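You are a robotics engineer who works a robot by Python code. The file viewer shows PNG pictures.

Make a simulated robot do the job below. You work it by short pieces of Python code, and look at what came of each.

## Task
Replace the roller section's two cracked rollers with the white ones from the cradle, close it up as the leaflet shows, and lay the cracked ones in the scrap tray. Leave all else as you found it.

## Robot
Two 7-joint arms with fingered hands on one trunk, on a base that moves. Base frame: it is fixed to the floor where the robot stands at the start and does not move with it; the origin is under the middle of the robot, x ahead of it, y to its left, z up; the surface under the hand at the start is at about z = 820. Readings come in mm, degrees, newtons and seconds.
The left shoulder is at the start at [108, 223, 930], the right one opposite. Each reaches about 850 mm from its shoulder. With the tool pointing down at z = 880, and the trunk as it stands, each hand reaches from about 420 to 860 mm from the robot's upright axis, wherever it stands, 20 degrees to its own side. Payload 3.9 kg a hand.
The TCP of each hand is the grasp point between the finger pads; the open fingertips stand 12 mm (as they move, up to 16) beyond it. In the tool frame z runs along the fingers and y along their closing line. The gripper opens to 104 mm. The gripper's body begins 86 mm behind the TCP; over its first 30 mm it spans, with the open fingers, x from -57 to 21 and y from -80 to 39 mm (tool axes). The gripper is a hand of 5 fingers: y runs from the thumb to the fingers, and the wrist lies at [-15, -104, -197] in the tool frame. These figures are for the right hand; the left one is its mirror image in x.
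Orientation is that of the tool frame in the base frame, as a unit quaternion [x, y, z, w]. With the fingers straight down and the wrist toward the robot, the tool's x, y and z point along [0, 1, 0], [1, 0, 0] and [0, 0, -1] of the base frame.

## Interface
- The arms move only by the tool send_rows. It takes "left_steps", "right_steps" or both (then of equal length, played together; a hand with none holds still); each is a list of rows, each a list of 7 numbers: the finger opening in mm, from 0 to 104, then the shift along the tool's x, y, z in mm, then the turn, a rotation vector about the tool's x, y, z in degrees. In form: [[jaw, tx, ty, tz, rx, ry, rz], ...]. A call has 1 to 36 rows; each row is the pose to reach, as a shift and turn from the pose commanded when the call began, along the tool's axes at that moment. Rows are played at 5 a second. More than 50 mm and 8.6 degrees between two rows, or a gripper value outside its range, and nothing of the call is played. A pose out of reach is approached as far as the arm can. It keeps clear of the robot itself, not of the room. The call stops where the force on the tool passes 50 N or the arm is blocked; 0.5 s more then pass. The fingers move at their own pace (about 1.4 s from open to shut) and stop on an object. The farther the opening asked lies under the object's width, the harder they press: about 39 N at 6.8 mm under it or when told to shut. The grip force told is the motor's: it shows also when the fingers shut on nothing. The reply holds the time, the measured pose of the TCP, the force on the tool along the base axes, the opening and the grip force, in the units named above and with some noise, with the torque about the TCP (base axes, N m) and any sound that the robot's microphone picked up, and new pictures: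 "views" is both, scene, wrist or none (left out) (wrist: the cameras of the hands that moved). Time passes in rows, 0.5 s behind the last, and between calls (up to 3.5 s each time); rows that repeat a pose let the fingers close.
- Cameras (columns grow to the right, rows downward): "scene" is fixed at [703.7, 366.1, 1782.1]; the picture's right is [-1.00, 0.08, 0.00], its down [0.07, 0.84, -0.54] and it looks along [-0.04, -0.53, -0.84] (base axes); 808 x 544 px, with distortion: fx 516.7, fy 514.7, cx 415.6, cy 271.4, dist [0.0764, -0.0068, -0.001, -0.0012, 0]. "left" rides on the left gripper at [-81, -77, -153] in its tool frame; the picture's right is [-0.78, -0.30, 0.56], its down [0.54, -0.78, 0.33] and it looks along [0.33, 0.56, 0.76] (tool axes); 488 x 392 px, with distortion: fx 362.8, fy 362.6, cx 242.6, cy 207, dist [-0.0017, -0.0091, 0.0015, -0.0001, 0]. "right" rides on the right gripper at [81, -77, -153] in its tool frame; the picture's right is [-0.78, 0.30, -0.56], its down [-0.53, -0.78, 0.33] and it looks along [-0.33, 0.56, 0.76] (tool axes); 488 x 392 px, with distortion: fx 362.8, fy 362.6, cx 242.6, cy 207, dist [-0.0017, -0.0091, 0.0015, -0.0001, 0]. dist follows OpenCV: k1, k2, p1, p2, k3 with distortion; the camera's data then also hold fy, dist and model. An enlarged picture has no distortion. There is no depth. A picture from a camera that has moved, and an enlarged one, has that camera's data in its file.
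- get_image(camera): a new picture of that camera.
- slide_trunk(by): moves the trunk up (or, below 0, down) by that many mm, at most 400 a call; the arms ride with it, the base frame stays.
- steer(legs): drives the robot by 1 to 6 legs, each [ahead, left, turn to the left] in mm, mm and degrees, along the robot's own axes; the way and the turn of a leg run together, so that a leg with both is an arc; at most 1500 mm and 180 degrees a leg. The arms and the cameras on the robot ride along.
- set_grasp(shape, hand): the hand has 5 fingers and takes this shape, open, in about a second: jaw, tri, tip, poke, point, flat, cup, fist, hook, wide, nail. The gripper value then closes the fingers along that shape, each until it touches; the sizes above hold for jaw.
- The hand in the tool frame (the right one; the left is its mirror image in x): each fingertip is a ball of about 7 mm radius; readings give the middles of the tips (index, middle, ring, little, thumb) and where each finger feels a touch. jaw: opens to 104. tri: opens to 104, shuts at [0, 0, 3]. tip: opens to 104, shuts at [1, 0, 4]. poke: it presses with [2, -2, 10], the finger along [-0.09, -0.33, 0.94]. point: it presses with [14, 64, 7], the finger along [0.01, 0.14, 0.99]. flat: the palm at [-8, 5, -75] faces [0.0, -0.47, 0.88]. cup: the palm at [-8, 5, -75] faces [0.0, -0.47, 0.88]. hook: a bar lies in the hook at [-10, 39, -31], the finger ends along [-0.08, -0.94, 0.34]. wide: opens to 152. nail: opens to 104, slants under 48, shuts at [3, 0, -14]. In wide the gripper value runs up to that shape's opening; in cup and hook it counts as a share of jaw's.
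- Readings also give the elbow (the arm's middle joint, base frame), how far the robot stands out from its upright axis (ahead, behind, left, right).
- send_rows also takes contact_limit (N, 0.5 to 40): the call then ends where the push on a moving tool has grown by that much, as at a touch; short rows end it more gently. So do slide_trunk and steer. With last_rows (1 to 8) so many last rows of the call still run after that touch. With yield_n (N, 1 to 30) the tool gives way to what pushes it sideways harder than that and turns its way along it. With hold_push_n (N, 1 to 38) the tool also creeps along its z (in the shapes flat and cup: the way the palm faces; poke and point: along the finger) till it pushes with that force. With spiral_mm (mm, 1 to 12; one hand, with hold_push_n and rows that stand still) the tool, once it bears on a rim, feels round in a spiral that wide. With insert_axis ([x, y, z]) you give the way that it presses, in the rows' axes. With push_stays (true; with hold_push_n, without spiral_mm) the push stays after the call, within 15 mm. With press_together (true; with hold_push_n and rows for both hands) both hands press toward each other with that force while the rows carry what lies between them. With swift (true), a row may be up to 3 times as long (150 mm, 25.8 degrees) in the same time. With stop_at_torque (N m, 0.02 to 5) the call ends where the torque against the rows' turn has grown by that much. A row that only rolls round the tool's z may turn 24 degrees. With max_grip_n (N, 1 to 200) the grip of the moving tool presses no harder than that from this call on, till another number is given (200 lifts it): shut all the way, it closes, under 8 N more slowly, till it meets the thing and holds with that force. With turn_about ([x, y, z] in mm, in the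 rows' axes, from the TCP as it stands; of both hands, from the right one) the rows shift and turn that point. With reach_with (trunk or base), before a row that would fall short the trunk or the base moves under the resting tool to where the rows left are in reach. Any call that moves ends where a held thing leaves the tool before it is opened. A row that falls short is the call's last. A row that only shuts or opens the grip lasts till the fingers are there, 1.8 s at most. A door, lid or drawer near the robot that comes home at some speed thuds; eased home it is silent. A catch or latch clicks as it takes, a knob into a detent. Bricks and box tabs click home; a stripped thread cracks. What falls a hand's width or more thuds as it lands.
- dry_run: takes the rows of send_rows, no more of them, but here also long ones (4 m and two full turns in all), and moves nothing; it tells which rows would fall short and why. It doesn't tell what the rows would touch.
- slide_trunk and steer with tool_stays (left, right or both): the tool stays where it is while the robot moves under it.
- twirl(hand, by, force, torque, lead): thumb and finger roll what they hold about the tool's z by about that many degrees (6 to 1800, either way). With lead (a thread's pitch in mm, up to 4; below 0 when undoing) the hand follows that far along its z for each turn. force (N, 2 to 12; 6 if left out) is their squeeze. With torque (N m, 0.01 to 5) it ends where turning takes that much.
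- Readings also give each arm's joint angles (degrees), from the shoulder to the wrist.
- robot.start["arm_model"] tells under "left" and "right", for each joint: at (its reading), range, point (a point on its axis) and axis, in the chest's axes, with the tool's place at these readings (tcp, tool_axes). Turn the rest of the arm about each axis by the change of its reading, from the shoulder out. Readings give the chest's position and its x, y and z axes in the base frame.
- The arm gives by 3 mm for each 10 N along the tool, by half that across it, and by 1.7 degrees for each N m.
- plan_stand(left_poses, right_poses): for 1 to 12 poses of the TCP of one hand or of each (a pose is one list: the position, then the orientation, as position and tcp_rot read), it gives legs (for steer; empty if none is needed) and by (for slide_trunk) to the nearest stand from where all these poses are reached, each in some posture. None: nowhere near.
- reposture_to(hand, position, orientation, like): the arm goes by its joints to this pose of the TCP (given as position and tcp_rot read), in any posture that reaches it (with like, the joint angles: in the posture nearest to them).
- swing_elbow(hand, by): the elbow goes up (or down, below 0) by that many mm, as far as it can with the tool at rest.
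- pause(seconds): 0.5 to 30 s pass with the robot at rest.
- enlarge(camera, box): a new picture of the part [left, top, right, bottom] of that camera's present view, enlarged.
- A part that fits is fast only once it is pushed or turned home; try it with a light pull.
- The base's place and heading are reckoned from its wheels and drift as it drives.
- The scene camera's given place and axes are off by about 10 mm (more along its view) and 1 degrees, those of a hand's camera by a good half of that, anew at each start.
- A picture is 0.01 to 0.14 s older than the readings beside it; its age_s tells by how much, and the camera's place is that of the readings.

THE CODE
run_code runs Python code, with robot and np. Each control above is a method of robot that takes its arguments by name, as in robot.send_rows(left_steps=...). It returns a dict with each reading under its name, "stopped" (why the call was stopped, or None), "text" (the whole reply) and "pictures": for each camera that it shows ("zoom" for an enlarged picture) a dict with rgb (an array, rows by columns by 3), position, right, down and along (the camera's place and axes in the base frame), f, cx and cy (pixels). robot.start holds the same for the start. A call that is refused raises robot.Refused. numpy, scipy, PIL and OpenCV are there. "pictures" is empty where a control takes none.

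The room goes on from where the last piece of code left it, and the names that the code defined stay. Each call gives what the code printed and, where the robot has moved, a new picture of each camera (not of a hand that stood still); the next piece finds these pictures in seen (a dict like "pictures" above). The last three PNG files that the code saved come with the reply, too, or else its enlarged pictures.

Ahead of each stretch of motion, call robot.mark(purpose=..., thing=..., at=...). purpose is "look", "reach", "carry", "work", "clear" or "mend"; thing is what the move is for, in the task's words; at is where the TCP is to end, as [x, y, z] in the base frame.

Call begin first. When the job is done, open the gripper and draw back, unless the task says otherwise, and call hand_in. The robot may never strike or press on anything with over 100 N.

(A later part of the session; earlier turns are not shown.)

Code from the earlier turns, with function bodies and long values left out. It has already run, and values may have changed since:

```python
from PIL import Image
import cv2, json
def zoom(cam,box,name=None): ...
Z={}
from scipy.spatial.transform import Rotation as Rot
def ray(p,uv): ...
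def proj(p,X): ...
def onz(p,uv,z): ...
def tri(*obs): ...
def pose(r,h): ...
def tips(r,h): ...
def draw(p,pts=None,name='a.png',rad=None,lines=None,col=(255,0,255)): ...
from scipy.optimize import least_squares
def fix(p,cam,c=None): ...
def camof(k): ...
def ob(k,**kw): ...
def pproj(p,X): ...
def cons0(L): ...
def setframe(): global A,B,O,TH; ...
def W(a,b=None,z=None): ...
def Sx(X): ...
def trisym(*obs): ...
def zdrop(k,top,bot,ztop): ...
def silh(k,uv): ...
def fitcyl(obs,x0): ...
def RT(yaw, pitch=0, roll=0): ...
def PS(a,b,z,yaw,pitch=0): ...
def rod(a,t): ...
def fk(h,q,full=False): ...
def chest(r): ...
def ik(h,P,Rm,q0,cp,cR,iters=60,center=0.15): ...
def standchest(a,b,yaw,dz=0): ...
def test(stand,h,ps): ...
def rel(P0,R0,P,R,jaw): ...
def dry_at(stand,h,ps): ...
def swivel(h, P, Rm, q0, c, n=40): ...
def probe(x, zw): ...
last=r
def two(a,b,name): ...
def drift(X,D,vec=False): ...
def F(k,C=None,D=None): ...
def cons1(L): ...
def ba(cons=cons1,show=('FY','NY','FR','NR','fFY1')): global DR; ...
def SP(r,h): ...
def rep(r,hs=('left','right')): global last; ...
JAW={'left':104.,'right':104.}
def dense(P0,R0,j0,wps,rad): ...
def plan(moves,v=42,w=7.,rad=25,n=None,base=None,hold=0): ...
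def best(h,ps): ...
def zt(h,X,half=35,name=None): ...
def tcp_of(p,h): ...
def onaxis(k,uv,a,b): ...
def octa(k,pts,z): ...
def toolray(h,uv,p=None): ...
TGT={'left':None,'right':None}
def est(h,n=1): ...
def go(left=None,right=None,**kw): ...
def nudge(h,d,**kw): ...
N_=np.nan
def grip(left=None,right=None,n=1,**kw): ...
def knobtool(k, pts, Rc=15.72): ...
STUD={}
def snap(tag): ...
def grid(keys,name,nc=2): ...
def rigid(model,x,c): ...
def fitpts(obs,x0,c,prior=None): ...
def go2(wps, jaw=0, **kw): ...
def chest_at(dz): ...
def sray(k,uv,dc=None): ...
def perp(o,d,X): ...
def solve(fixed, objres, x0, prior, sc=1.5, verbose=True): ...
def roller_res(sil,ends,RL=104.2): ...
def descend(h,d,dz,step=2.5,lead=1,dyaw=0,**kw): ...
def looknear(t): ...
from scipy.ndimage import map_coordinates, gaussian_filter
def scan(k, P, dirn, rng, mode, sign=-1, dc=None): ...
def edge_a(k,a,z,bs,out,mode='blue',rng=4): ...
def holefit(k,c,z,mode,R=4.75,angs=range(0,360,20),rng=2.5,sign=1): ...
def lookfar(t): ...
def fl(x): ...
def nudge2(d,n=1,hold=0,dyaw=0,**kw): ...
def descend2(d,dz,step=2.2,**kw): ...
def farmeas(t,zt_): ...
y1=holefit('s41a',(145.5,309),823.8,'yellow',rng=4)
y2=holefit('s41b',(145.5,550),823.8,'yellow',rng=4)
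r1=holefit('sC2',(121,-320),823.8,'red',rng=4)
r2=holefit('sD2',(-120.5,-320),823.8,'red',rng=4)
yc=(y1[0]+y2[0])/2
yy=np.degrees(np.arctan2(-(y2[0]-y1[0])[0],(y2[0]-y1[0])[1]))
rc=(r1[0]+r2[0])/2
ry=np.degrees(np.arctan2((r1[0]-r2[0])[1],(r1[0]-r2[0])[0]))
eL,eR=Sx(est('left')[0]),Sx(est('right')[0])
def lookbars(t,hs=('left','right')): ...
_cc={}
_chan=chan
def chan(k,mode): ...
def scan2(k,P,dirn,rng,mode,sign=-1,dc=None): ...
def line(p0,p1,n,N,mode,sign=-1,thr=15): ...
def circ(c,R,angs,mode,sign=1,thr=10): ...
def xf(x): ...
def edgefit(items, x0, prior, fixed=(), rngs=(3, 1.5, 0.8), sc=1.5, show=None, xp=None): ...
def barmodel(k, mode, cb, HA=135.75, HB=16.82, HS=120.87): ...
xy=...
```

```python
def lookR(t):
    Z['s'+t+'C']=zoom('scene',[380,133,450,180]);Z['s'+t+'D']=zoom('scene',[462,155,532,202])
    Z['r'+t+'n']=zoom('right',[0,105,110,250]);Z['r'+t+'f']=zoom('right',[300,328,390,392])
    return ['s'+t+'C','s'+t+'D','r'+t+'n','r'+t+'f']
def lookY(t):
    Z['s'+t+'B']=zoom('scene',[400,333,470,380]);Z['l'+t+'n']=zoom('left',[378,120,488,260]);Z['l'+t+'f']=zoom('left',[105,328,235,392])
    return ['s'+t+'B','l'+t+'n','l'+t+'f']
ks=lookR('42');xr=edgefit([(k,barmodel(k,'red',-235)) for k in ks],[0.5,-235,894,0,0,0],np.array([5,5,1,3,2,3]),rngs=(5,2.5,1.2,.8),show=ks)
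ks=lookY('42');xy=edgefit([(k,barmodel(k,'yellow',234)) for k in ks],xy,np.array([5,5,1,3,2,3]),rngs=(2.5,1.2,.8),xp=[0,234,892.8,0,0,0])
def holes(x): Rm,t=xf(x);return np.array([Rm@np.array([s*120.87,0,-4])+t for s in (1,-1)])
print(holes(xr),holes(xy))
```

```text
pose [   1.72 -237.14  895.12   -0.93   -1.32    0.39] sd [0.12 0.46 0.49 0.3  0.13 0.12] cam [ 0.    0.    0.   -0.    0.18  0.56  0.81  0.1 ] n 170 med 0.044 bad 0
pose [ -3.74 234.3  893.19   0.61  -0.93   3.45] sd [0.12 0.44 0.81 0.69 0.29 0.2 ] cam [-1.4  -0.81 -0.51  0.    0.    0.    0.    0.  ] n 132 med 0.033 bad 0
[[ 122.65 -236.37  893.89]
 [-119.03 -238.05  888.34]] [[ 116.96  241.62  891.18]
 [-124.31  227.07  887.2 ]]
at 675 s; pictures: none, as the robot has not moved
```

```python
SB=np.stack([A,B,[0,0,1.]],1)
def corr_row(h,x,xt,frac=1.):
    P,R=est(h);Ps=Sx(P);R0,t0=xf(x);R1,t1=xf(xt);dR=R1@R0.T
    d=dR@(Ps-t0)+t1-Ps;rv=Rot.from_matrix(dR).as_rotvec()
    return [float(JAW[h])]+[float(u) for u in R.inv().apply(SB@d*frac)]+[float(u) for u in np.degrees(R.inv().apply(SB@rv*frac))]
TY=np.array([0.29,234.36,892.4,0,0,0.045]);TR_=np.array([0.52,-235.2,892.4,0,0,0.09])
rl=[corr_row('left',xy,TY,f) for f in (.5,1,1,1)];rr=[corr_row('right',xr,TR_,f) for f in (.5,1,1,1)];print(np.array(rl[-1]),np.array(rr[-1]))
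r=rep(robot.send_rows(left_steps=rl,right_steps=rr));TGT['left']=TGT['right']=None
ks=lookR('43');xr=edgefit([(k,barmodel(k,'red',-235)) for k in ks],TR_,np.array([5,5,1,3,2,3]),rngs=(4,2,1.2,.8))
ks2=lookY('43');xy=edgefit([(k,barmodel(k,'yellow',234)) for k in ks2],TY,np.array([5,5,1,3,2,3]),rngs=(4,2,1.2,.8),show=[ks[0],ks[1],ks2[0]])
print(holes(xr)-[STUD['FR'],STUD['NR']],holes(xy)-[STUD['FY'],STUD['NY']])
```

```text
[ 0.    4.58 -0.15  0.86 -0.61 -0.93  3.41] [ 0.    0.94  1.75  2.67 -0.92  1.32  0.3 ]
t 676.0 stopped None
left [  4.33 234.05 929.8 ] -93.16 [-0.72 -0.49] w 12.5 gf 18.2 F [-0.95 -0.34 -2.2 ] T [0.02, 0.0, 0.01] elb [-249.  443. 1045.] q [114.  57. -85.  80. 129. -90. -64.]
right [  -0.58 -236.57  903.  ] 89.91 [-1.26  0.89] w 10.0 gf 18.1 F [ 0.79 -0.73 -1.2 ] T [0.03, 0.03, 0.01] elb [-225. -517. 1041.] q [112.  53. -85.  92. 125. -77. -50.]
  > left_mean force: [-0.33, 0.35, -2.07]
  > left_touch: [[-7.5, 9.3, 2.9], [8.9, 7.7, 3.8], -, -, [0.1, -8.3, 2.1]]
  > right_mean force: [-0.26, 0.31, -1.33]
  > right_touch: [[7.9, 6.7, 3.0], [-9.3, 6.6, 3.9], -, -, [-0.9, -9.0, 3.2]]
  > left joints allow a turn about the tool's z of: [100.0, -240.0]
  > right joints allow a turn about the tool's z of: [230.0, -120.0]
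pose [   0.06 -235.55  892.23   -0.32    0.16    0.38] sd [0.12 0.46 0.5  0.29 0.13 0.12] cam [ 0.    0.   -0.   -0.    0.23  0.52  0.82 -0.03] n 170 med 0.04 bad 0
pose [  1.62 233.85 892.22  -0.73   0.24  -0.49] sd [0.14 0.42 0.83 0.89 0.36 0.2 ] cam [-1.99  0.36  0.06  0.04  0.    0.    0.    0.  ] n 115 med 0.029 bad 3
[[-0.49  0.25  1.49]
 [-0.44 -0.99  2.17]] [[ 1.4  -1.68  1.31]
 [ 1.24  0.58  2.32]]
at 676 s; pictures: scene, right, left, fit.png
```

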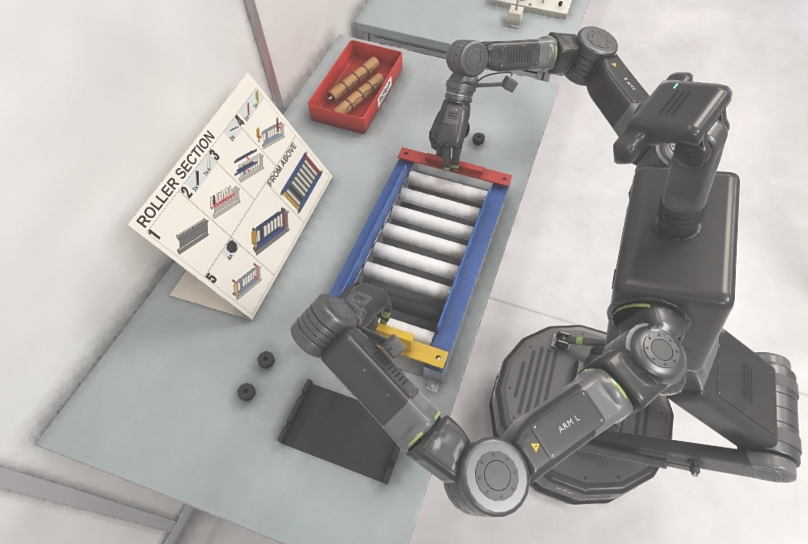

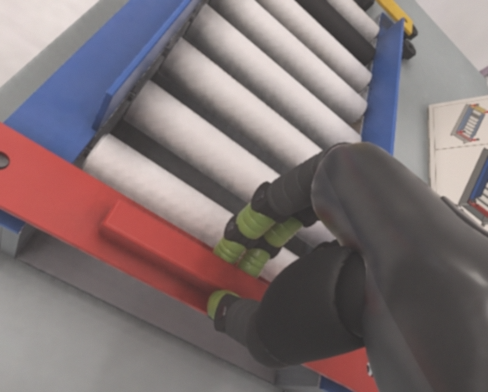

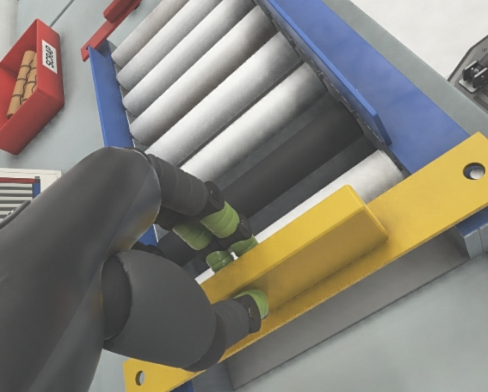

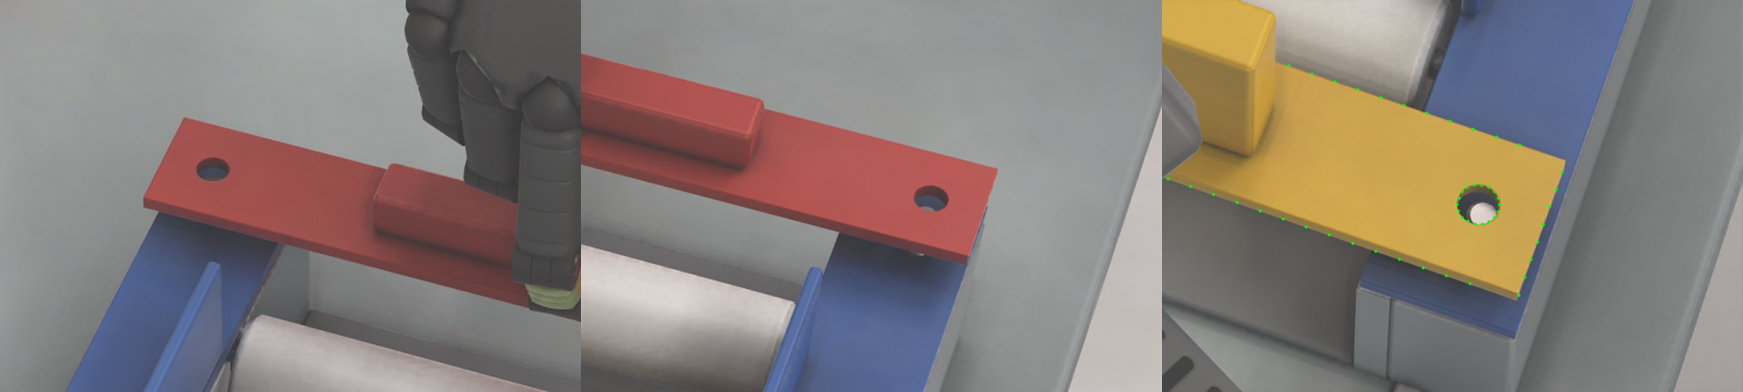

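```python
def bar_down(h,x,T,dz,step=1.5,lead=2,**kw):
    T0=T.copy();T0[2]=x[2];T0[3]=x[3];T0[4]=x[4]
    base=corr_row(h,x,T0);P,R=pose(last,h);dn=R.inv().apply([0,0,-1.])
    rows=[base]*lead+[[base[0]]+[float(u) for u in np.array(base[1:4])+dn*z]+base[4:] for z in np.linspace(0,dz,int(np.ceil(dz/step))+1)[1:]]
    return rows
rr=bar_down('right',xr,TR_,6);rl=bar_down('left',xy,TY,0.4,step=.1)
r=rep(robot.send_rows(left_steps=rl,right_steps=rr,contact_limit=3))
ks=lookR('44');xr=edgefit([(k,barmodel(k,'red',-235)) for k in ks],TR_-[0,0,5,0,0,0],np.array([5,5,3,3,2,3]),rngs=(4,2,1.2,.8))
ks2=lookY('44');xy=edgefit([(k,barmodel(k,'yellow',234)) for k in ks2],TY-[0,0,.5,0,0,0],np.array([5,5,1,3,2,3]),rngs=(4,2,1.2,.8),show=[ks[0],ks[1],ks2[0]])
print(holes(xr)-[STUD['FR'],STUD['NR']],holes(xy)-[STUD['FY'],STUD['NY']])
```

```text
t 677.6 stopped stopped in row 5 (right hand): the force on the tool changed by as much as was asked; the commanded pose now lies on the row's line, as far along as the tool got
left [  4.38 234.18 927.8 ] -92.66 [-0.7  -0.61] w 12.5 gf 17.7 F [ 0.4   0.08 -2.3 ] T [-0.01, 0.0, 0.03] elb [-251.  441. 1046.] q [114.  57. -85.  81. 128. -90. -64.]
right [   1.18 -233.97  903.7 ] 89.65 [-1.44  1.21] w 9.1 gf 18.4 F [0.83 1.05 0.9 ] T [0.0, -0.03, 0.04] elb [-225. -519. 1039.] q [111.  53. -85.  92. 125. -77. -50.]
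  > left_touch: [[-7.8, 9.4, 3.0], [8.6, 8.0, 4.2], -, -, [-0.1, -8.2, 2.4]]
  > right_touch: [[7.7, 4.8, 2.3], [-8.8, 8.1, 3.4], -, -, [-1.0, -10.3, 3.3]]
  > left joints allow a turn about the tool's z of: [100.0, -240.0]
  > right joints allow a turn about the tool's z of: [230.0, -120.0]
  > stopped in row 5 (right hand): the force on the tool changed by as much as was asked; the commanded pose now lies on the row's line, as far along as the tool got
pose [   0.77 -237.63  890.82   -1.36   -1.18    5.42] sd [0.19 0.59 0.62 0.59 0.2  0.17] cam [-0.   -0.   -0.    0.   -0.4  -0.38 -0.6  -0.04] n 81 med 0.077 bad 5
pose [  0.56 234.45 892.27  -0.29  -0.39   0.26] sd [0.13 0.44 0.81 0.77 0.3  0.2 ] cam [-1.94 -0.38 -0.52  0.08  0.    0.    0.    0.  ] n 134 med 0.037 bad 1
[[ -0.25   8.73   2.76]
 [  0.92 -13.78  -1.92]] [[ 0.38  0.52  2.69]
 [ 0.22 -0.37  1.05]]
at 678 s; pictures: scene, fit.png
```

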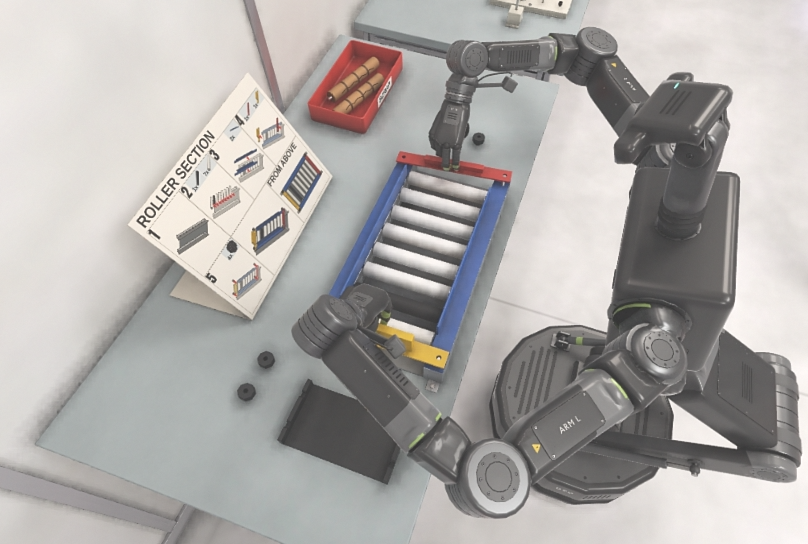

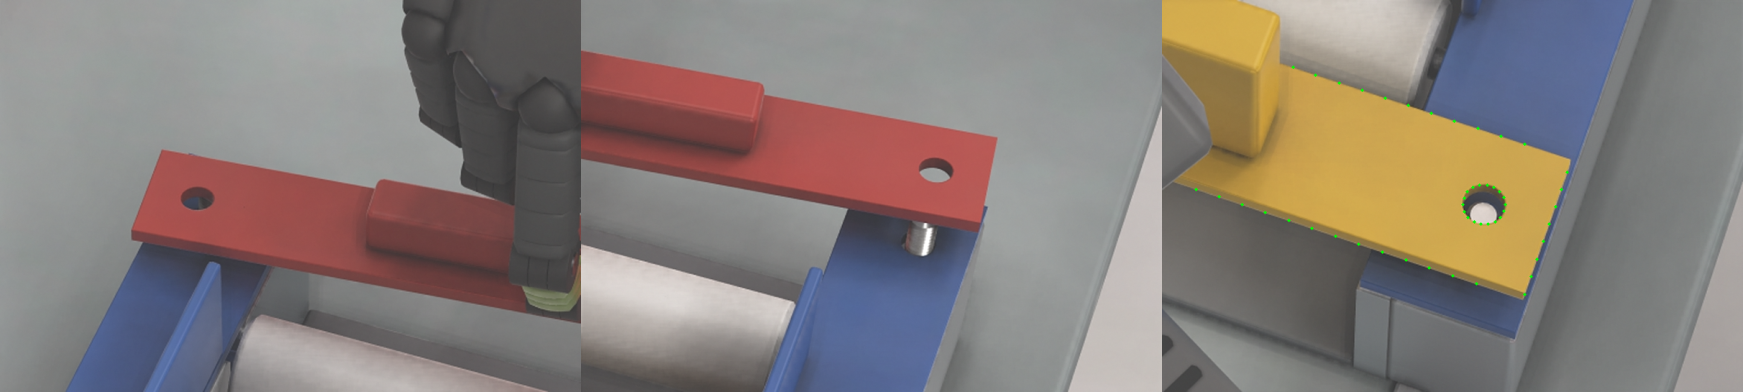

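```python
robot.mark(purpose='carry',thing='yellow end bar',at=list(W(4,234,914)))
r=nudge('left',(-0.2,0,-6),n=5,contact_limit=2.5)
ks2=lookY('45');xy=edgefit([(k,barmodel(k,'yellow',234)) for k in ks2],TY-[0,0,5,0,0,0],np.array([5,5,3,3,2,3]),rngs=(4,2,1.2,.8),show=ks2)
print(holes(xy)-[STUD['FY'],STUD['NY']])
```

```text
t 678.8 stopped None
left [  4.91 235.87 923.3 ] -92.55 [-0.7  -0.61] w 12.4 gf 18.2 F [ 0.54  0.26 -3.1 ] T [-0.01, 0.02, 0.03] elb [-250.  443. 1045.] q [114.  58. -85.  81. 128. -90. -64.]
  > left_touch: [[-8.8, 9.2, 2.8], [8.6, 7.7, 4.2], -, -, [-0.1, -8.3, 1.7]]
  > right_touch: [[7.6, 6.9, 2.7], [-8.9, 6.5, 3.6], -, -, [-0.2, -10.7, 2.5]]
  > left joints allow a turn about the tool's z of: [100.0, -240.0]
pose [  0.23 235.77 888.57  -0.23  -0.37  -0.02] sd [0.16 0.58 1.27 0.78 0.3  0.2 ] cam [-1.74  0.35 -0.31  0.09  0.    0.    0.    0.  ] n 131 med 0.038 bad 0
[[ 0.05  1.26 -1.06]
 [-0.11  1.55 -2.6 ]]
at 679 s; pictures: scene, left, fit.png
```

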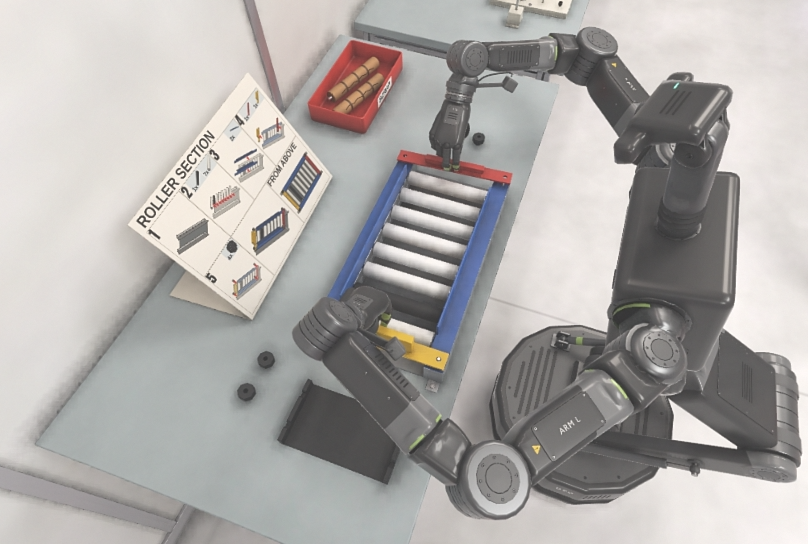

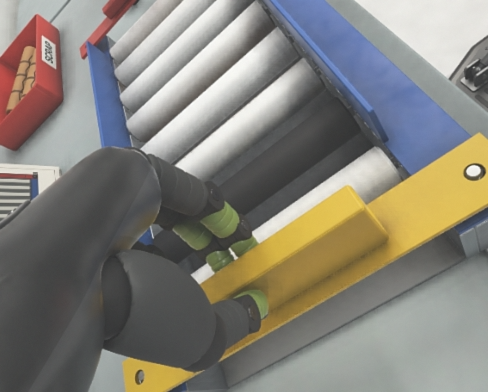

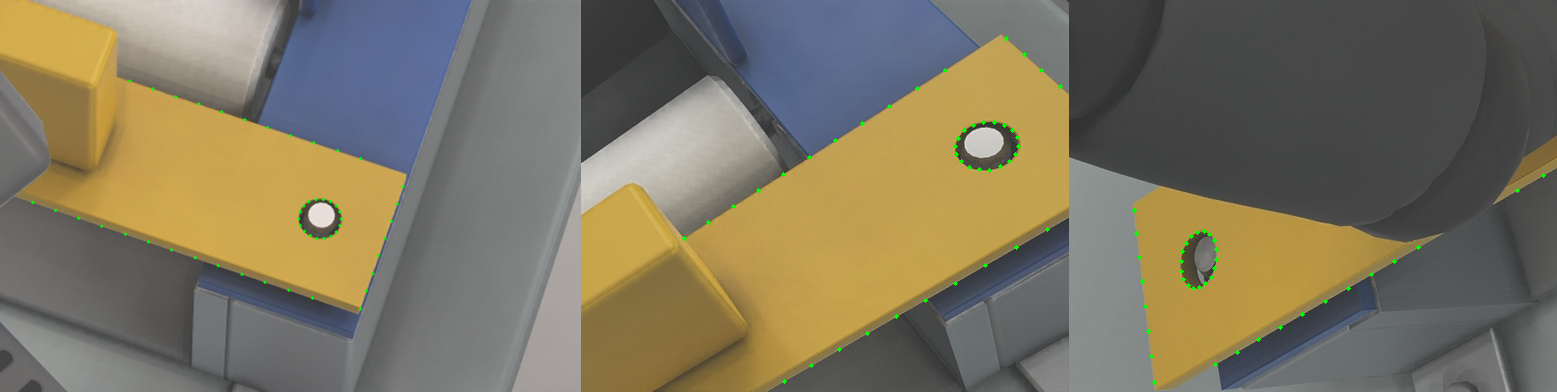

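```python
r=nudge('left',(0,-0.5,-11.5),n=7,contact_limit=5)
ks2=lookY('46');xy=edgefit([(k,barmodel(k,'yellow',234)) for k in ks2],TY-[0,0,14.5,0,0,0],np.array([5,5,3,3,2,3]),rngs=(4,2,1.2,.8))
robot.mark(purpose='mend',thing='red end bar',at=list(W(1,-234,907)))
P,R=pose(last,'right');up=[float(u) for u in R.inv().apply([0,0,3.5])]
JAW['right']=8.
r=rep(robot.send_rows(right_steps=[[0.]+up+[0.,0.,0.]]+[[8.]+up+[0.,0.,0.]]*3,max_grip_n=200),('right',));TGT['right']=None
print(r['right_fingertips'])
ks=lookR('46');xr=edgefit([(k,barmodel(k,'red',-235)) for k in ks],[0.7,-237,894,0,0,3],np.array([5,5,2,3,2,5]),rngs=(9,5,2.5,1.2,.8),show=ks)
print(holes(xr)-[STUD['FR'],STUD['NR']])
```

```text
t 681.1 stopped stopped in row 7 (left hand): the force on the tool changed by as much as was asked; the commanded pose now lies on the row's line, as far along as the tool got
left [  5.   234.03 914.3 ] -92.66 [-0.81 -0.63] w 12.5 gf 18.4 F [ 0.16 -0.81 -1.8 ] T [-0.03, -0.04, 0.05] elb [-253.  445. 1040.] q [112.  58. -85.  82. 128. -89. -64.]
  > left_touch: [[-8.8, 7.9, 3.0], [9.5, 8.3, 4.2], -, -, [0.5, -8.0, 1.8]]
  > right_touch: [[8.2, 5.2, 2.8], [-9.3, 5.6, 3.9], -, -, [0.5, -9.8, 3.2]]
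  > left joints allow a turn about the tool's z of: [100.0, -240.0]
  > stopped in row 7 (left hand): the force on the tool changed by as much as was asked; the commanded pose now lies on the row's line, as far along as the tool got
pose [  0.34 235.16 878.76  -1.02   0.1   -0.36] sd [0.16 0.57 1.28 0.8  0.3  0.2 ] cam [-1.39 -0.24  0.01  0.01  0.    0.    0.    0.  ] n 118 med 0.041 bad 3
t 682.4 stopped None
right [   0.5  -234.63  905.2 ] 89.65 [-1.44  1.21] w 10.4 gf 13.3 F [-0.46 -0.66 -1.3 ] T [-0.01, -0.01, -0.04] elb [-222. -517. 1041.] q [111.  53. -85.  92. 125. -77. -50.]
  > left_mean force: [0.11, -0.39, -1.81]
  > left_touch: [[-9.2, 7.8, 3.1], [8.7, 8.7, 3.4], -, -, [-0.1, -8.4, 1.9]]
  > right_mean force: [-0.15, 0.13, -1.38]
  > right_touch: [[8.1, 6.0, 2.4], [-8.9, 6.1, 3.8], -, -, [-0.2, -9.9, 2.4]]
  > right joints allow a turn about the tool's z of: [230.0, -120.0]
[[7.6, 9.9, 2.3], [-9.1, 11.4, 4.5], [-25.5, -4.0, -65.4], [-37.1, -5.4, -70.1], [-0.3, -15.0, 2.0]]
pose [  -0.09 -236.15  894.09    2.34    0.32   -0.91] sd [0.13 0.53 0.57 0.27 0.13 0.12] cam [-0.    0.   -0.   -0.   -0.1   1.05  0.7   0.1 ] n 173 med 0.041 bad 0
[[-0.67 -2.88  2.97]
 [-0.59  1.31  4.42]]
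at 682 s; pictures: scene, right, left
```

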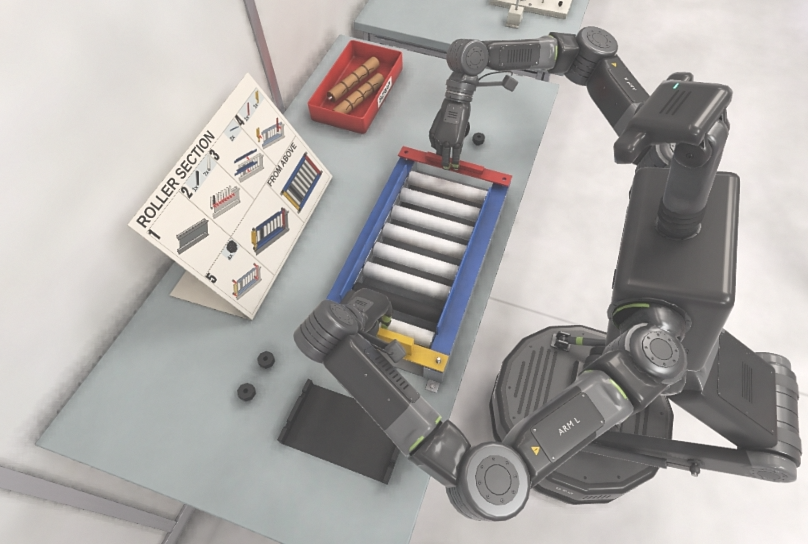

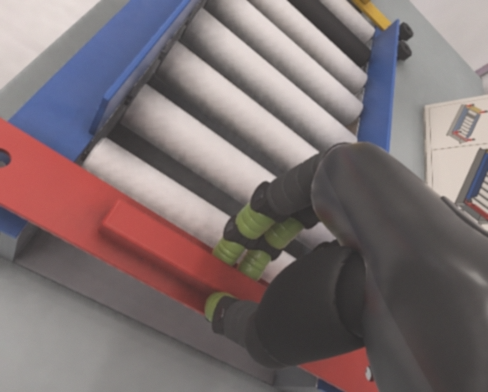

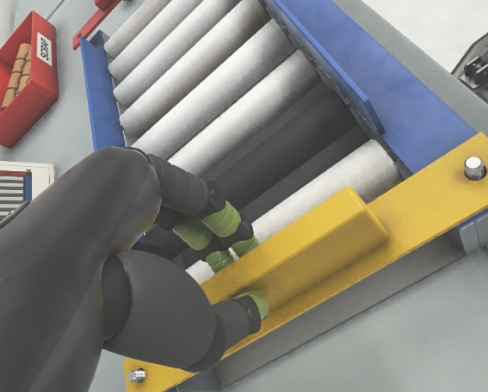

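```python
TR_[2]=892.0
rr=[corr_row('right',xr,TR_,f) for f in (.6,1,1,1,1)];print(np.array(rr[-1]))
r=rep(robot.send_rows(right_steps=rr),('right',))
ks=lookR('47');xr=edgefit([(k,barmodel(k,'red',-235)) for k in ks],TR_,np.array([5,5,1.5,3,2,3]),rngs=(4,2,1.2,.8),show=ks)
print(holes(xr)-[STUD['FR'],STUD['NR']])
```

```text
[ 8.   -0.56  1.36  2.2   2.36 -0.32 -0.95]
t 683.7 stopped None
right [   0.65 -232.13  904.7 ] 90.51 [-1.25 -1.22] w 11.0 gf 18.8 F [-0.22  0.23 -1.  ] T [0.01, 0.01, 0.03] elb [-218. -514. 1043.] q [112.  51. -85.  91. 124. -78. -49.]
  > left_mean force: [-0.02, -0.22, -1.1]
  > left_touch: [[-9.4, 7.8, 3.0], [9.8, 8.4, 4.4], -, -, [-0.4, -7.5, 2.0]]
  > right_mean force: [-0.26, -0.31, -1.09]
  > right_touch: [[9.7, 7.1, 2.3], [-8.4, 6.3, 4.0], -, -, [0.4, -10.4, 2.8]]
  > right joints allow a turn about the tool's z of: [230.0, -120.0]
pose [   0.3  -233.57  893.21   -0.38    0.89    1.73] sd [0.13 0.5  0.53 0.29 0.13 0.13] cam [-0.   -0.   -0.    0.   -1.06  0.33  0.31  0.14] n 168 med 0.038 bad 0
[[-0.37  5.04  0.92]
 [-0.19 -1.85  4.7 ]]
at 684 s; pictures: scene
```

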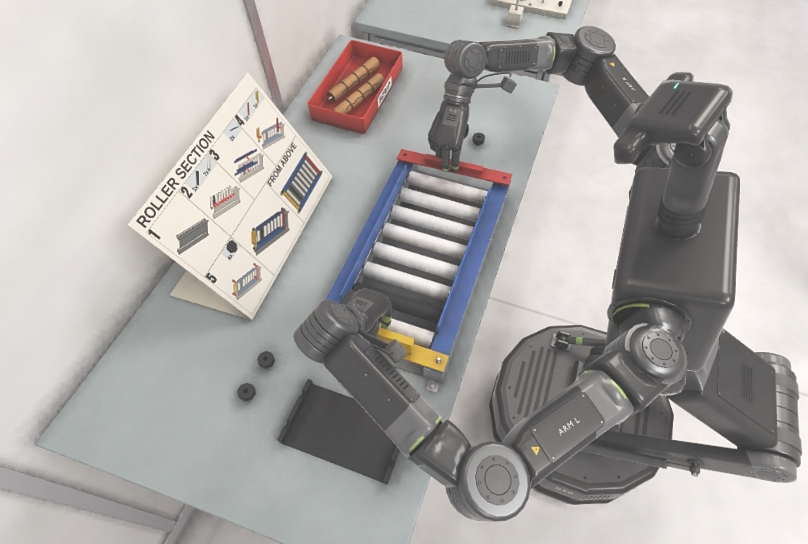

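```python
ks=lookR('48');xr=edgefit([(k,barmodel(k,'red',-235)) for k in ks],xr,np.array([5,5,1.5,3,2,3]),rngs=(4,2,1.2,.8),show=ks)
print(holes(xr)-[STUD['FR'],STUD['NR']]);print(last['right_fingertips'])
Z['r48g']=zoom('right',[180,205,310,345],'a.png');Z['s48g']=zoom('scene',[425,140,485,190],'b.png')
```

```text
pose [   0.27 -233.4   893.39   -0.38    0.91    1.71] sd [0.13 0.5  0.53 0.29 0.13 0.12] cam [-0.   -0.   -0.   -0.   -1.14  0.54  0.47  0.11] n 167 med 0.038 bad 0
[[-0.4   5.18  1.06]
 [-0.22 -1.64  4.92]]
[[9.4, 9.2, 3.8], [-9.1, 11.4, 4.5], [-25.5, -4.0, -65.4], [-37.1, -5.4, -70.1], [0.1, -15.7, 2.5]]
at 684 s; pictures: a.png, b.png
```

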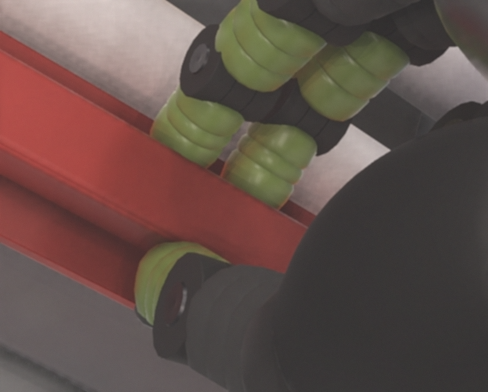

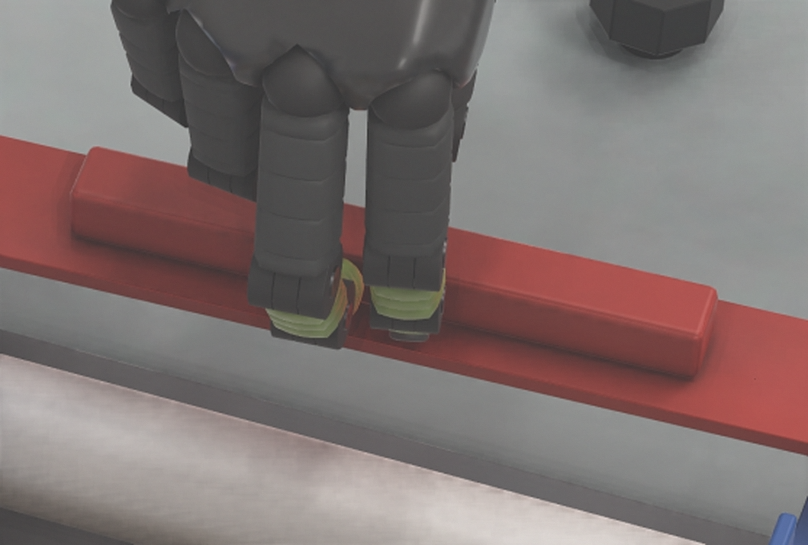

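```python
TR_[2]=892.3
rr=[corr_row('right',xr,TR_,f) for f in (.6,1,1,1,1)];print(np.array(rr[-1]))
r=rep(robot.send_rows(right_steps=rr),('right',))
ks=lookR('49');xr=edgefit([(k,barmodel(k,'red',-235)) for k in ks],TR_,np.array([5,5,1.5,3,2,3]),rngs=(4,2,1.2,.8),show=ks)
print(holes(xr)-[STUD['FR'],STUD['NR']])
```

```text
[ 8.   -0.14 -1.87  1.1  -0.41 -0.88  1.63]
t 685.2 stopped None
right [   1.2  -235.18  903.1 ] 89.2 [-0.41 -0.79] w 9.7 gf 9.4 F [ 0.5   0.35 -0.8 ] T [0.03, -0.01, 0.0] elb [-225. -515. 1041.] q [112.  52. -85.  93. 123. -77. -48.]
  > left_mean force: [-0.26, -0.03, -0.89]
  > left_touch: [[-8.8, 8.1, 2.9], [9.0, 7.6, 4.0], -, -, [0.0, -7.7, 2.6]]
  > right_mean force: [-0.16, 0.15, -0.86]
  > right_touch: [[8.2, 5.1, 2.9], [-8.5, 6.5, 3.8], -, -, [0.2, -9.9, 2.8]]
  > right joints allow a turn about the tool's z of: [220.0, -120.0]
pose [   0.26 -235.6   891.91    0.61    0.24    1.89] sd [0.12 0.49 0.52 0.28 0.14 0.13] cam [ 0.    0.   -0.    0.   -0.19  0.72  1.3   0.02] n 165 med 0.04 bad 0
[[-0.37  3.45  1.02]
 [-0.19 -4.17  2.  ]]
at 685 s; pictures: scene
```

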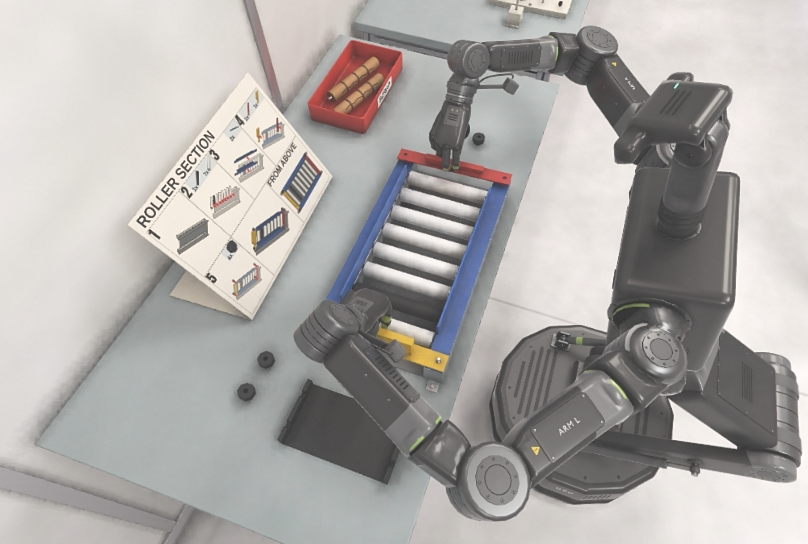

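```python
P,R=pose(last,'right');up=R.inv().apply([0,0,1.]);JAW['right']=0.
rows=[[0.]+[float(u) for u in up*z]+[0.,0.,0.] for z in (5,10,10,10,8.5,7,7)]
r=rep(robot.send_rows(right_steps=rows,max_grip_n=24),('right',))
def measR(t,z,sz=1.5):
    global xr
    ks=lookR(t);x0=xr.copy();x0[2]=z
    xr=edgefit([(k,barmodel(k,'red',-235)) for k in ks],x0,np.array([5,5,sz,3,2,5]),rngs=(6,3,1.5,.8),show=ks)
    print(holes(xr)-[STUD['FR'],STUD['NR']])
measR('50',899)
```

```text
t 686.8 stopped None
right [  -0.37 -235.37  909.8 ] 89.2 [-0.39 -0.91] w 7.7 gf 23.9 F [ 0.1   0.27 -1.4 ] T [0.03, 0.0, 0.01] elb [-223. -517. 1044.] q [112.  52. -85.  92. 123. -78. -48.]
  > left_touch: [[-6.6, 7.4, 3.2], [8.7, 6.8, 3.7], -, -, [-0.5, -7.5, 3.0]]
  > right_touch: [[8.8, 6.4, 4.2], [-9.5, 6.6, 3.3], -, -, [0.1, -9.7, 3.4]]
  > right joints allow a turn about the tool's z of: [220.0, -120.0]
pose [  -0.1  -236.66  898.72   -1.42   -1.31   -0.2 ] sd [0.12 0.49 0.53 0.3  0.14 0.13] cam [ 0.    0.    0.   -0.    0.77  1.57  1.83  0.06] n 167 med 0.038 bad 0
[[-0.58 -2.14 11.09]
 [-0.48 -0.99  5.56]]
at 687 s; pictures: scene, right
```

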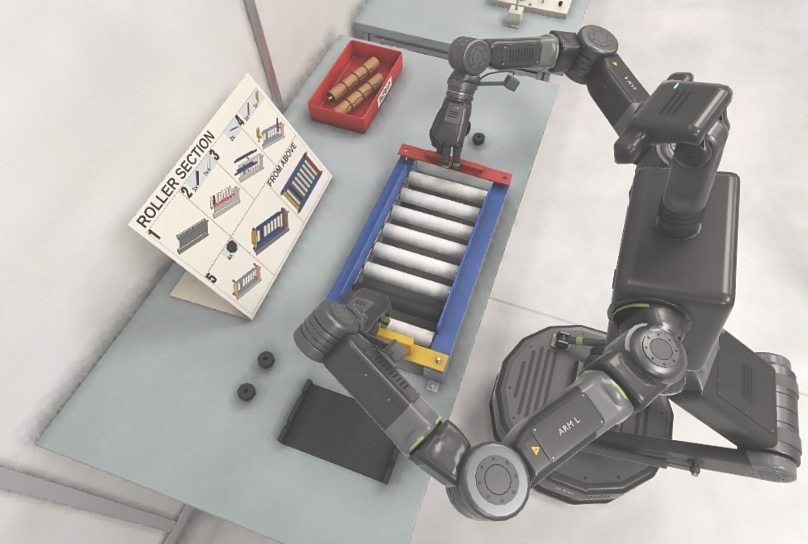

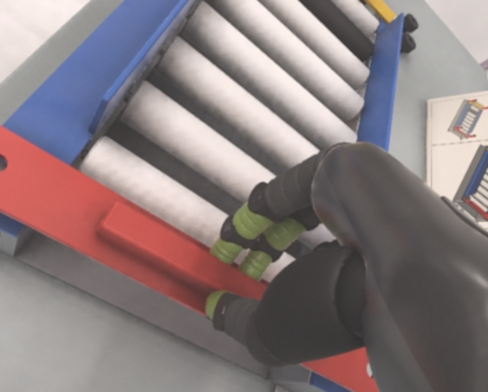

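```python
bN=np.mean([Sx(onz(F('s33r'),uv,873.8))[1] for uv in [(389,183),(563,230)]]);bF=np.mean([Sx(onz(F('s41r'),uv,873.8))[1] for uv in [(263,156),(426,199)]]);print(bN,bF)
print(fl(edge_a('s33r',-135.2,869.8,range(-240,-180,20),-1)))
aN=np.mean([a for b,a in edge_a('s33r',-135.2,869.8,range(-240,-180,20),-1)])
FIXR=line((-134,bN,869.8),(-99,bN,869.8),(0,-1,0),10,'blue')+line((100,bF,869.8),(136,bF,869.8),(0,-1,0),10,'blue')+line((aN,-205,873.8),(aN,-130,873.8),(-1,0,0),12,'blue')
def lookR(t):
    Z['s'+t+'C']=zoom('scene',[380,133,450,180]);Z['s'+t+'D']=zoom('scene',[462,155,532,202])
    Z['r'+t+'n']=zoom('right',[0,85,150,270]);Z['r'+t+'f']=zoom('right',[285,328,390,392])
    return ['s'+t+'C','s'+t+'D','r'+t+'n','r'+t+'f']
def measR(t,z,sz=2):
    global xr
    ks=lookR(t);x0=xr.copy();x0[2]=z
    xr=edgefit([(k,barmodel(k,'red',-235)) for k in ks],x0,np.array([5,5,sz,3,2,5]),fixed=[(k,FIXR) for k in ks[2:]],rngs=(5,3,1.5,.8),show=ks[1:])
    print(holes(xr)-[STUD['FR'],STUD['NR']])
measR('50',898.7)
```

```text
-255.95232722024025 -255.36080922113285
[(-240, -134.77), (-220, -134.75), (-200, -134.76)]
pose [   0.03 -237.37  897.96   -1.48   -1.46   -0.07] sd [0.09 0.11 0.13 0.3  0.06 0.05] cam [-0.    0.    0.    0.    1.35  0.59  1.09  0.25] n 195 med 0.061 bad 0
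[[-0.45 -2.56 10.64]
 [-0.33 -1.98  4.49]]
at 687 s; pictures: fit.png
```

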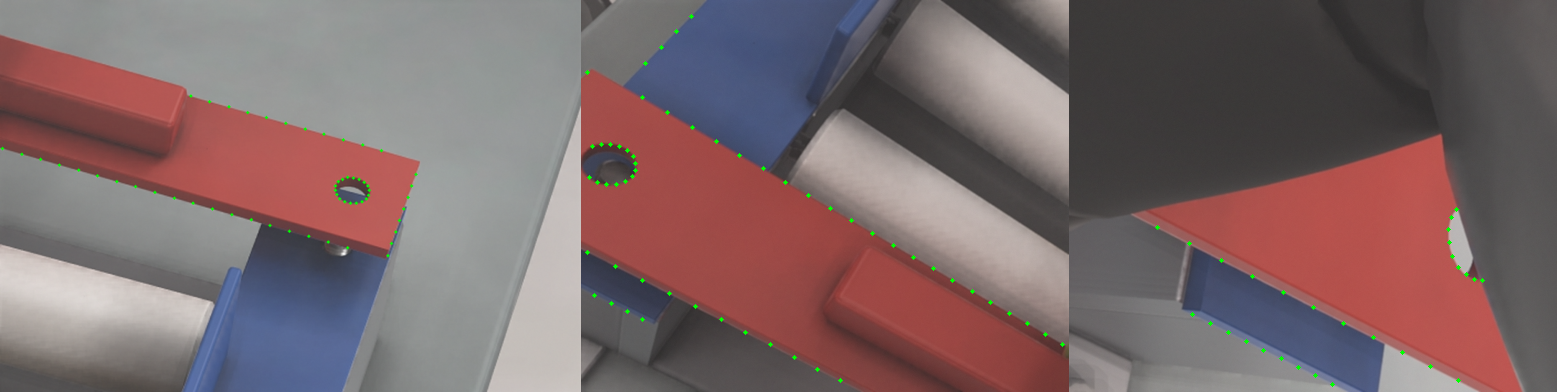

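```python
robot.mark(purpose='carry',thing='red end bar',at=list(W(0.5,-233.5,890)))
P,R=pose(last,'right')
def rowsS(h,ds,dyaw=0):
    P,R=pose(last,h);rv=[float(u) for u in R.inv().apply([0,0,dyaw])];TGT[h]=None
    return [[float(JAW[h])]+[float(u) for u in R.inv().apply(SB@np.array(d,float))]+rv for d in ds]
r=rep(robot.send_rows(right_steps=rowsS('right',[(0.4,2.0,-0.3),(0.4,2.0,-1.2),(0.4,2.0,-2.3),(0.4,2.0,-2.3)])),('right',))
measR('51',895.6)
```

```text
t 687.8 stopped None
right [   0.42 -234.    908.1 ] 89.2 [-0.39 -0.91] w 7.5 gf 24.4 F [-0.28 -0.57 -1.  ] T [0.0, -0.01, 0.02] elb [-221. -517. 1046.] q [112.  52. -85.  92. 123. -78. -48.]
  > left_touch: [[-7.3, 7.6, 2.9], [9.0, 6.6, 3.9], -, -, [0.8, -8.0, 3.0]]
  > right_touch: [[9.5, 5.3, 3.1], [-10.5, 6.0, 3.9], -, -, [-0.9, -11.7, 3.7]]
  > right joints allow a turn about the tool's z of: [220.0, -120.0]
pose [   0.91 -235.5   896.05   -0.33    0.46    4.52] sd [0.09 0.15 0.17 0.28 0.08 0.07] cam [ 0.   -0.    0.   -0.    0.78 -0.3   0.42  0.2 ] n 179 med 0.037 bad 0
[[-0.04  9.02  4.65]
 [ 0.76 -9.67  6.65]]
at 688 s; pictures: scene, fit.png
```

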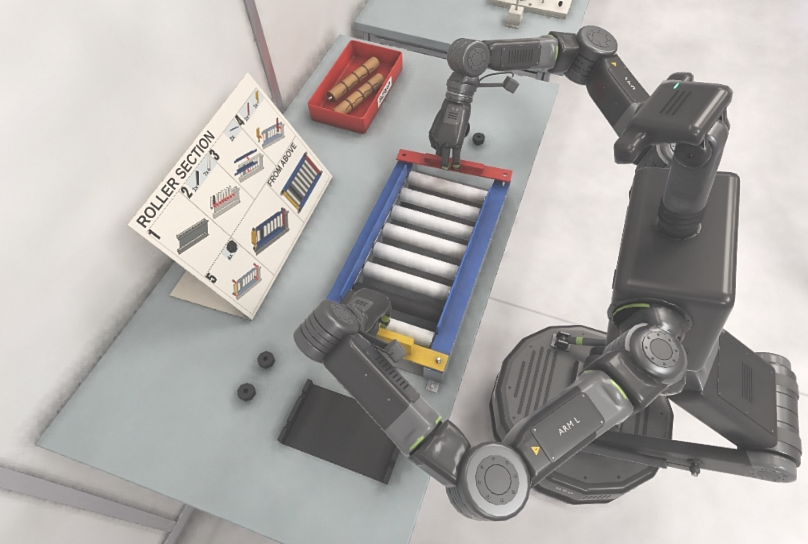

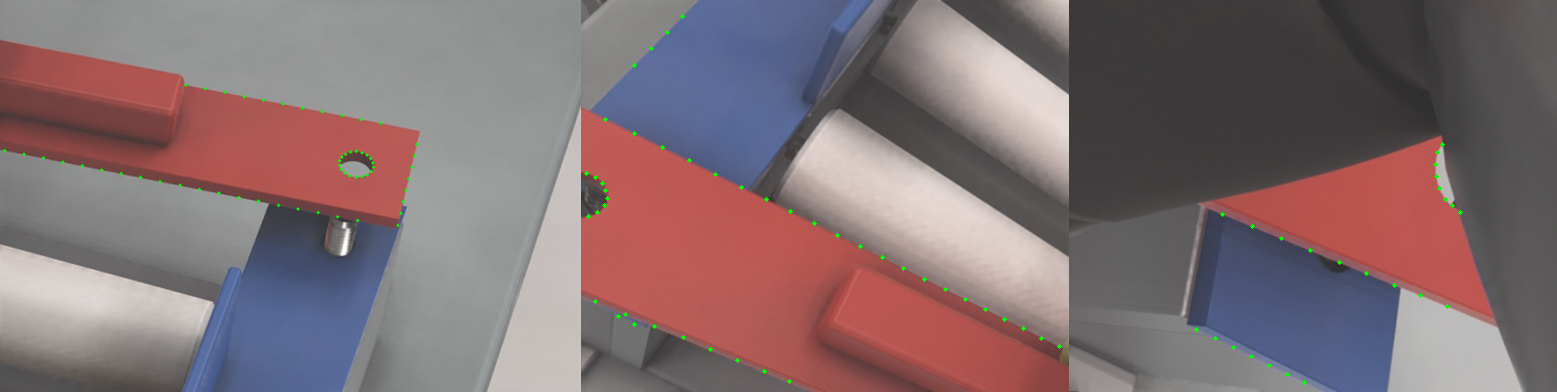

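```python
robot.mark(purpose='mend',thing='red end bar',at=list(W(0.5,-234,908)))
r=rep(robot.send_rows(right_steps=rowsS('right',[(0,0,0)]*5),max_grip_n=8),('right',));print(r['right_fingertips'])
measR('52',896)
```

```text
t 689.1 stopped None
right [   0.33 -234.27  908.1 ] 89.2 [-0.41 -0.79] w 8.0 gf 8.1 F [ 0.14  0.18 -1.1 ] T [-0.04, 0.0, 0.05] elb [-221. -517. 1046.] q [112.  52. -85.  92. 123. -78. -48.]
  > left_mean force: [0.09, 0.18, -1.07]
  > left_touch: [[-6.8, 7.9, 3.0], [9.3, 7.4, 4.1], -, -, [1.7, -7.7, 3.3]]
  > right_mean force: [-0.05, -0.03, -1.48]
  > right_touch: [[8.1, 5.2, 4.1], [-7.5, 6.3, 4.0], -, -, [1.6, -10.7, 5.0]]
  > right joints allow a turn about the tool's z of: [220.0, -120.0]
[[9.4, 10.2, 3.8], [-9.1, 10.4, 4.0], [-25.5, -4.0, -65.4], [-37.1, -5.4, -70.1], [0.4, -16.4, 4.2]]
pose [   0.27 -235.94  895.24    0.03    0.92    2.49] sd [0.09 0.14 0.16 0.28 0.07 0.07] cam [-0.   -0.   -0.    0.    0.91 -0.59  0.21  0.22] n 189 med 0.047 bad 0
[[-0.47  4.33  2.9 ]
 [-0.16 -5.82  6.78]]
at 689 s; pictures: scene, fit.png
```

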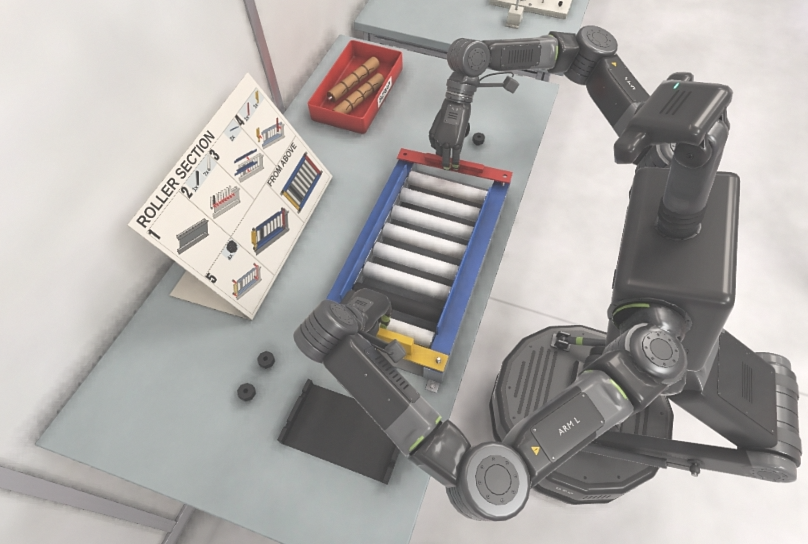

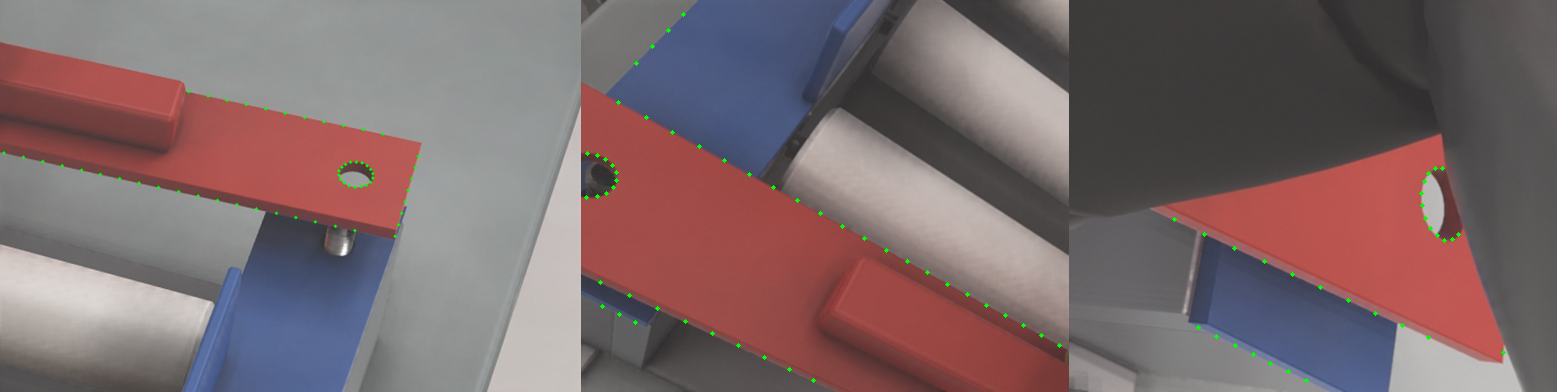

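```python
T=TR_.copy();T[2]=893.6;T[4]=-0.2
rr=[corr_row('right',xr,T,f) for f in (.4,.8,1,1,1)];print(np.array(rr[-1]))
r=rep(robot.send_rows(right_steps=rr),('right',))
measR('53',893.6)
```

```text
[ 0.   -0.15  0.78  1.63 -0.   -1.09  2.42]
t 690.4 stopped None
right [   1.75 -232.82  907.1 ] 86.83 [ 0.72 -0.68] w 8.5 gf 7.7 F [-0.04  0.31 -1.  ] T [-0.03, 0.0, -0.01] elb [-228. -520. 1044.] q [112.  53. -85.  95. 121. -75. -45.]
  > left_mean force: [-0.21, -0.04, -0.83]
  > left_touch: [[-7.9, 8.2, 3.5], [8.8, 7.6, 4.7], -, -, [0.5, -7.8, 3.3]]
  > right_mean force: [0.08, 0.22, -1.17]
  > right_touch: [[8.4, 5.2, 4.0], [-7.6, 6.3, 4.3], -, -, [-0.1, -10.9, 4.8]]
  > right joints allow a turn about the tool's z of: [220.0, -130.0]
pose [   0.89 -236.11  895.75   -1.5    -0.76    0.31] sd [0.12 0.12 0.16 0.46 0.07 0.06] cam [ 0.    0.   -0.    0.    0.33 -0.29  0.99  0.32] n 162 med 0.073 bad 6
[[ 0.39 -0.53  6.95]
 [ 0.46 -1.51  3.75]]
at 690 s; pictures: scene, fit.png
```

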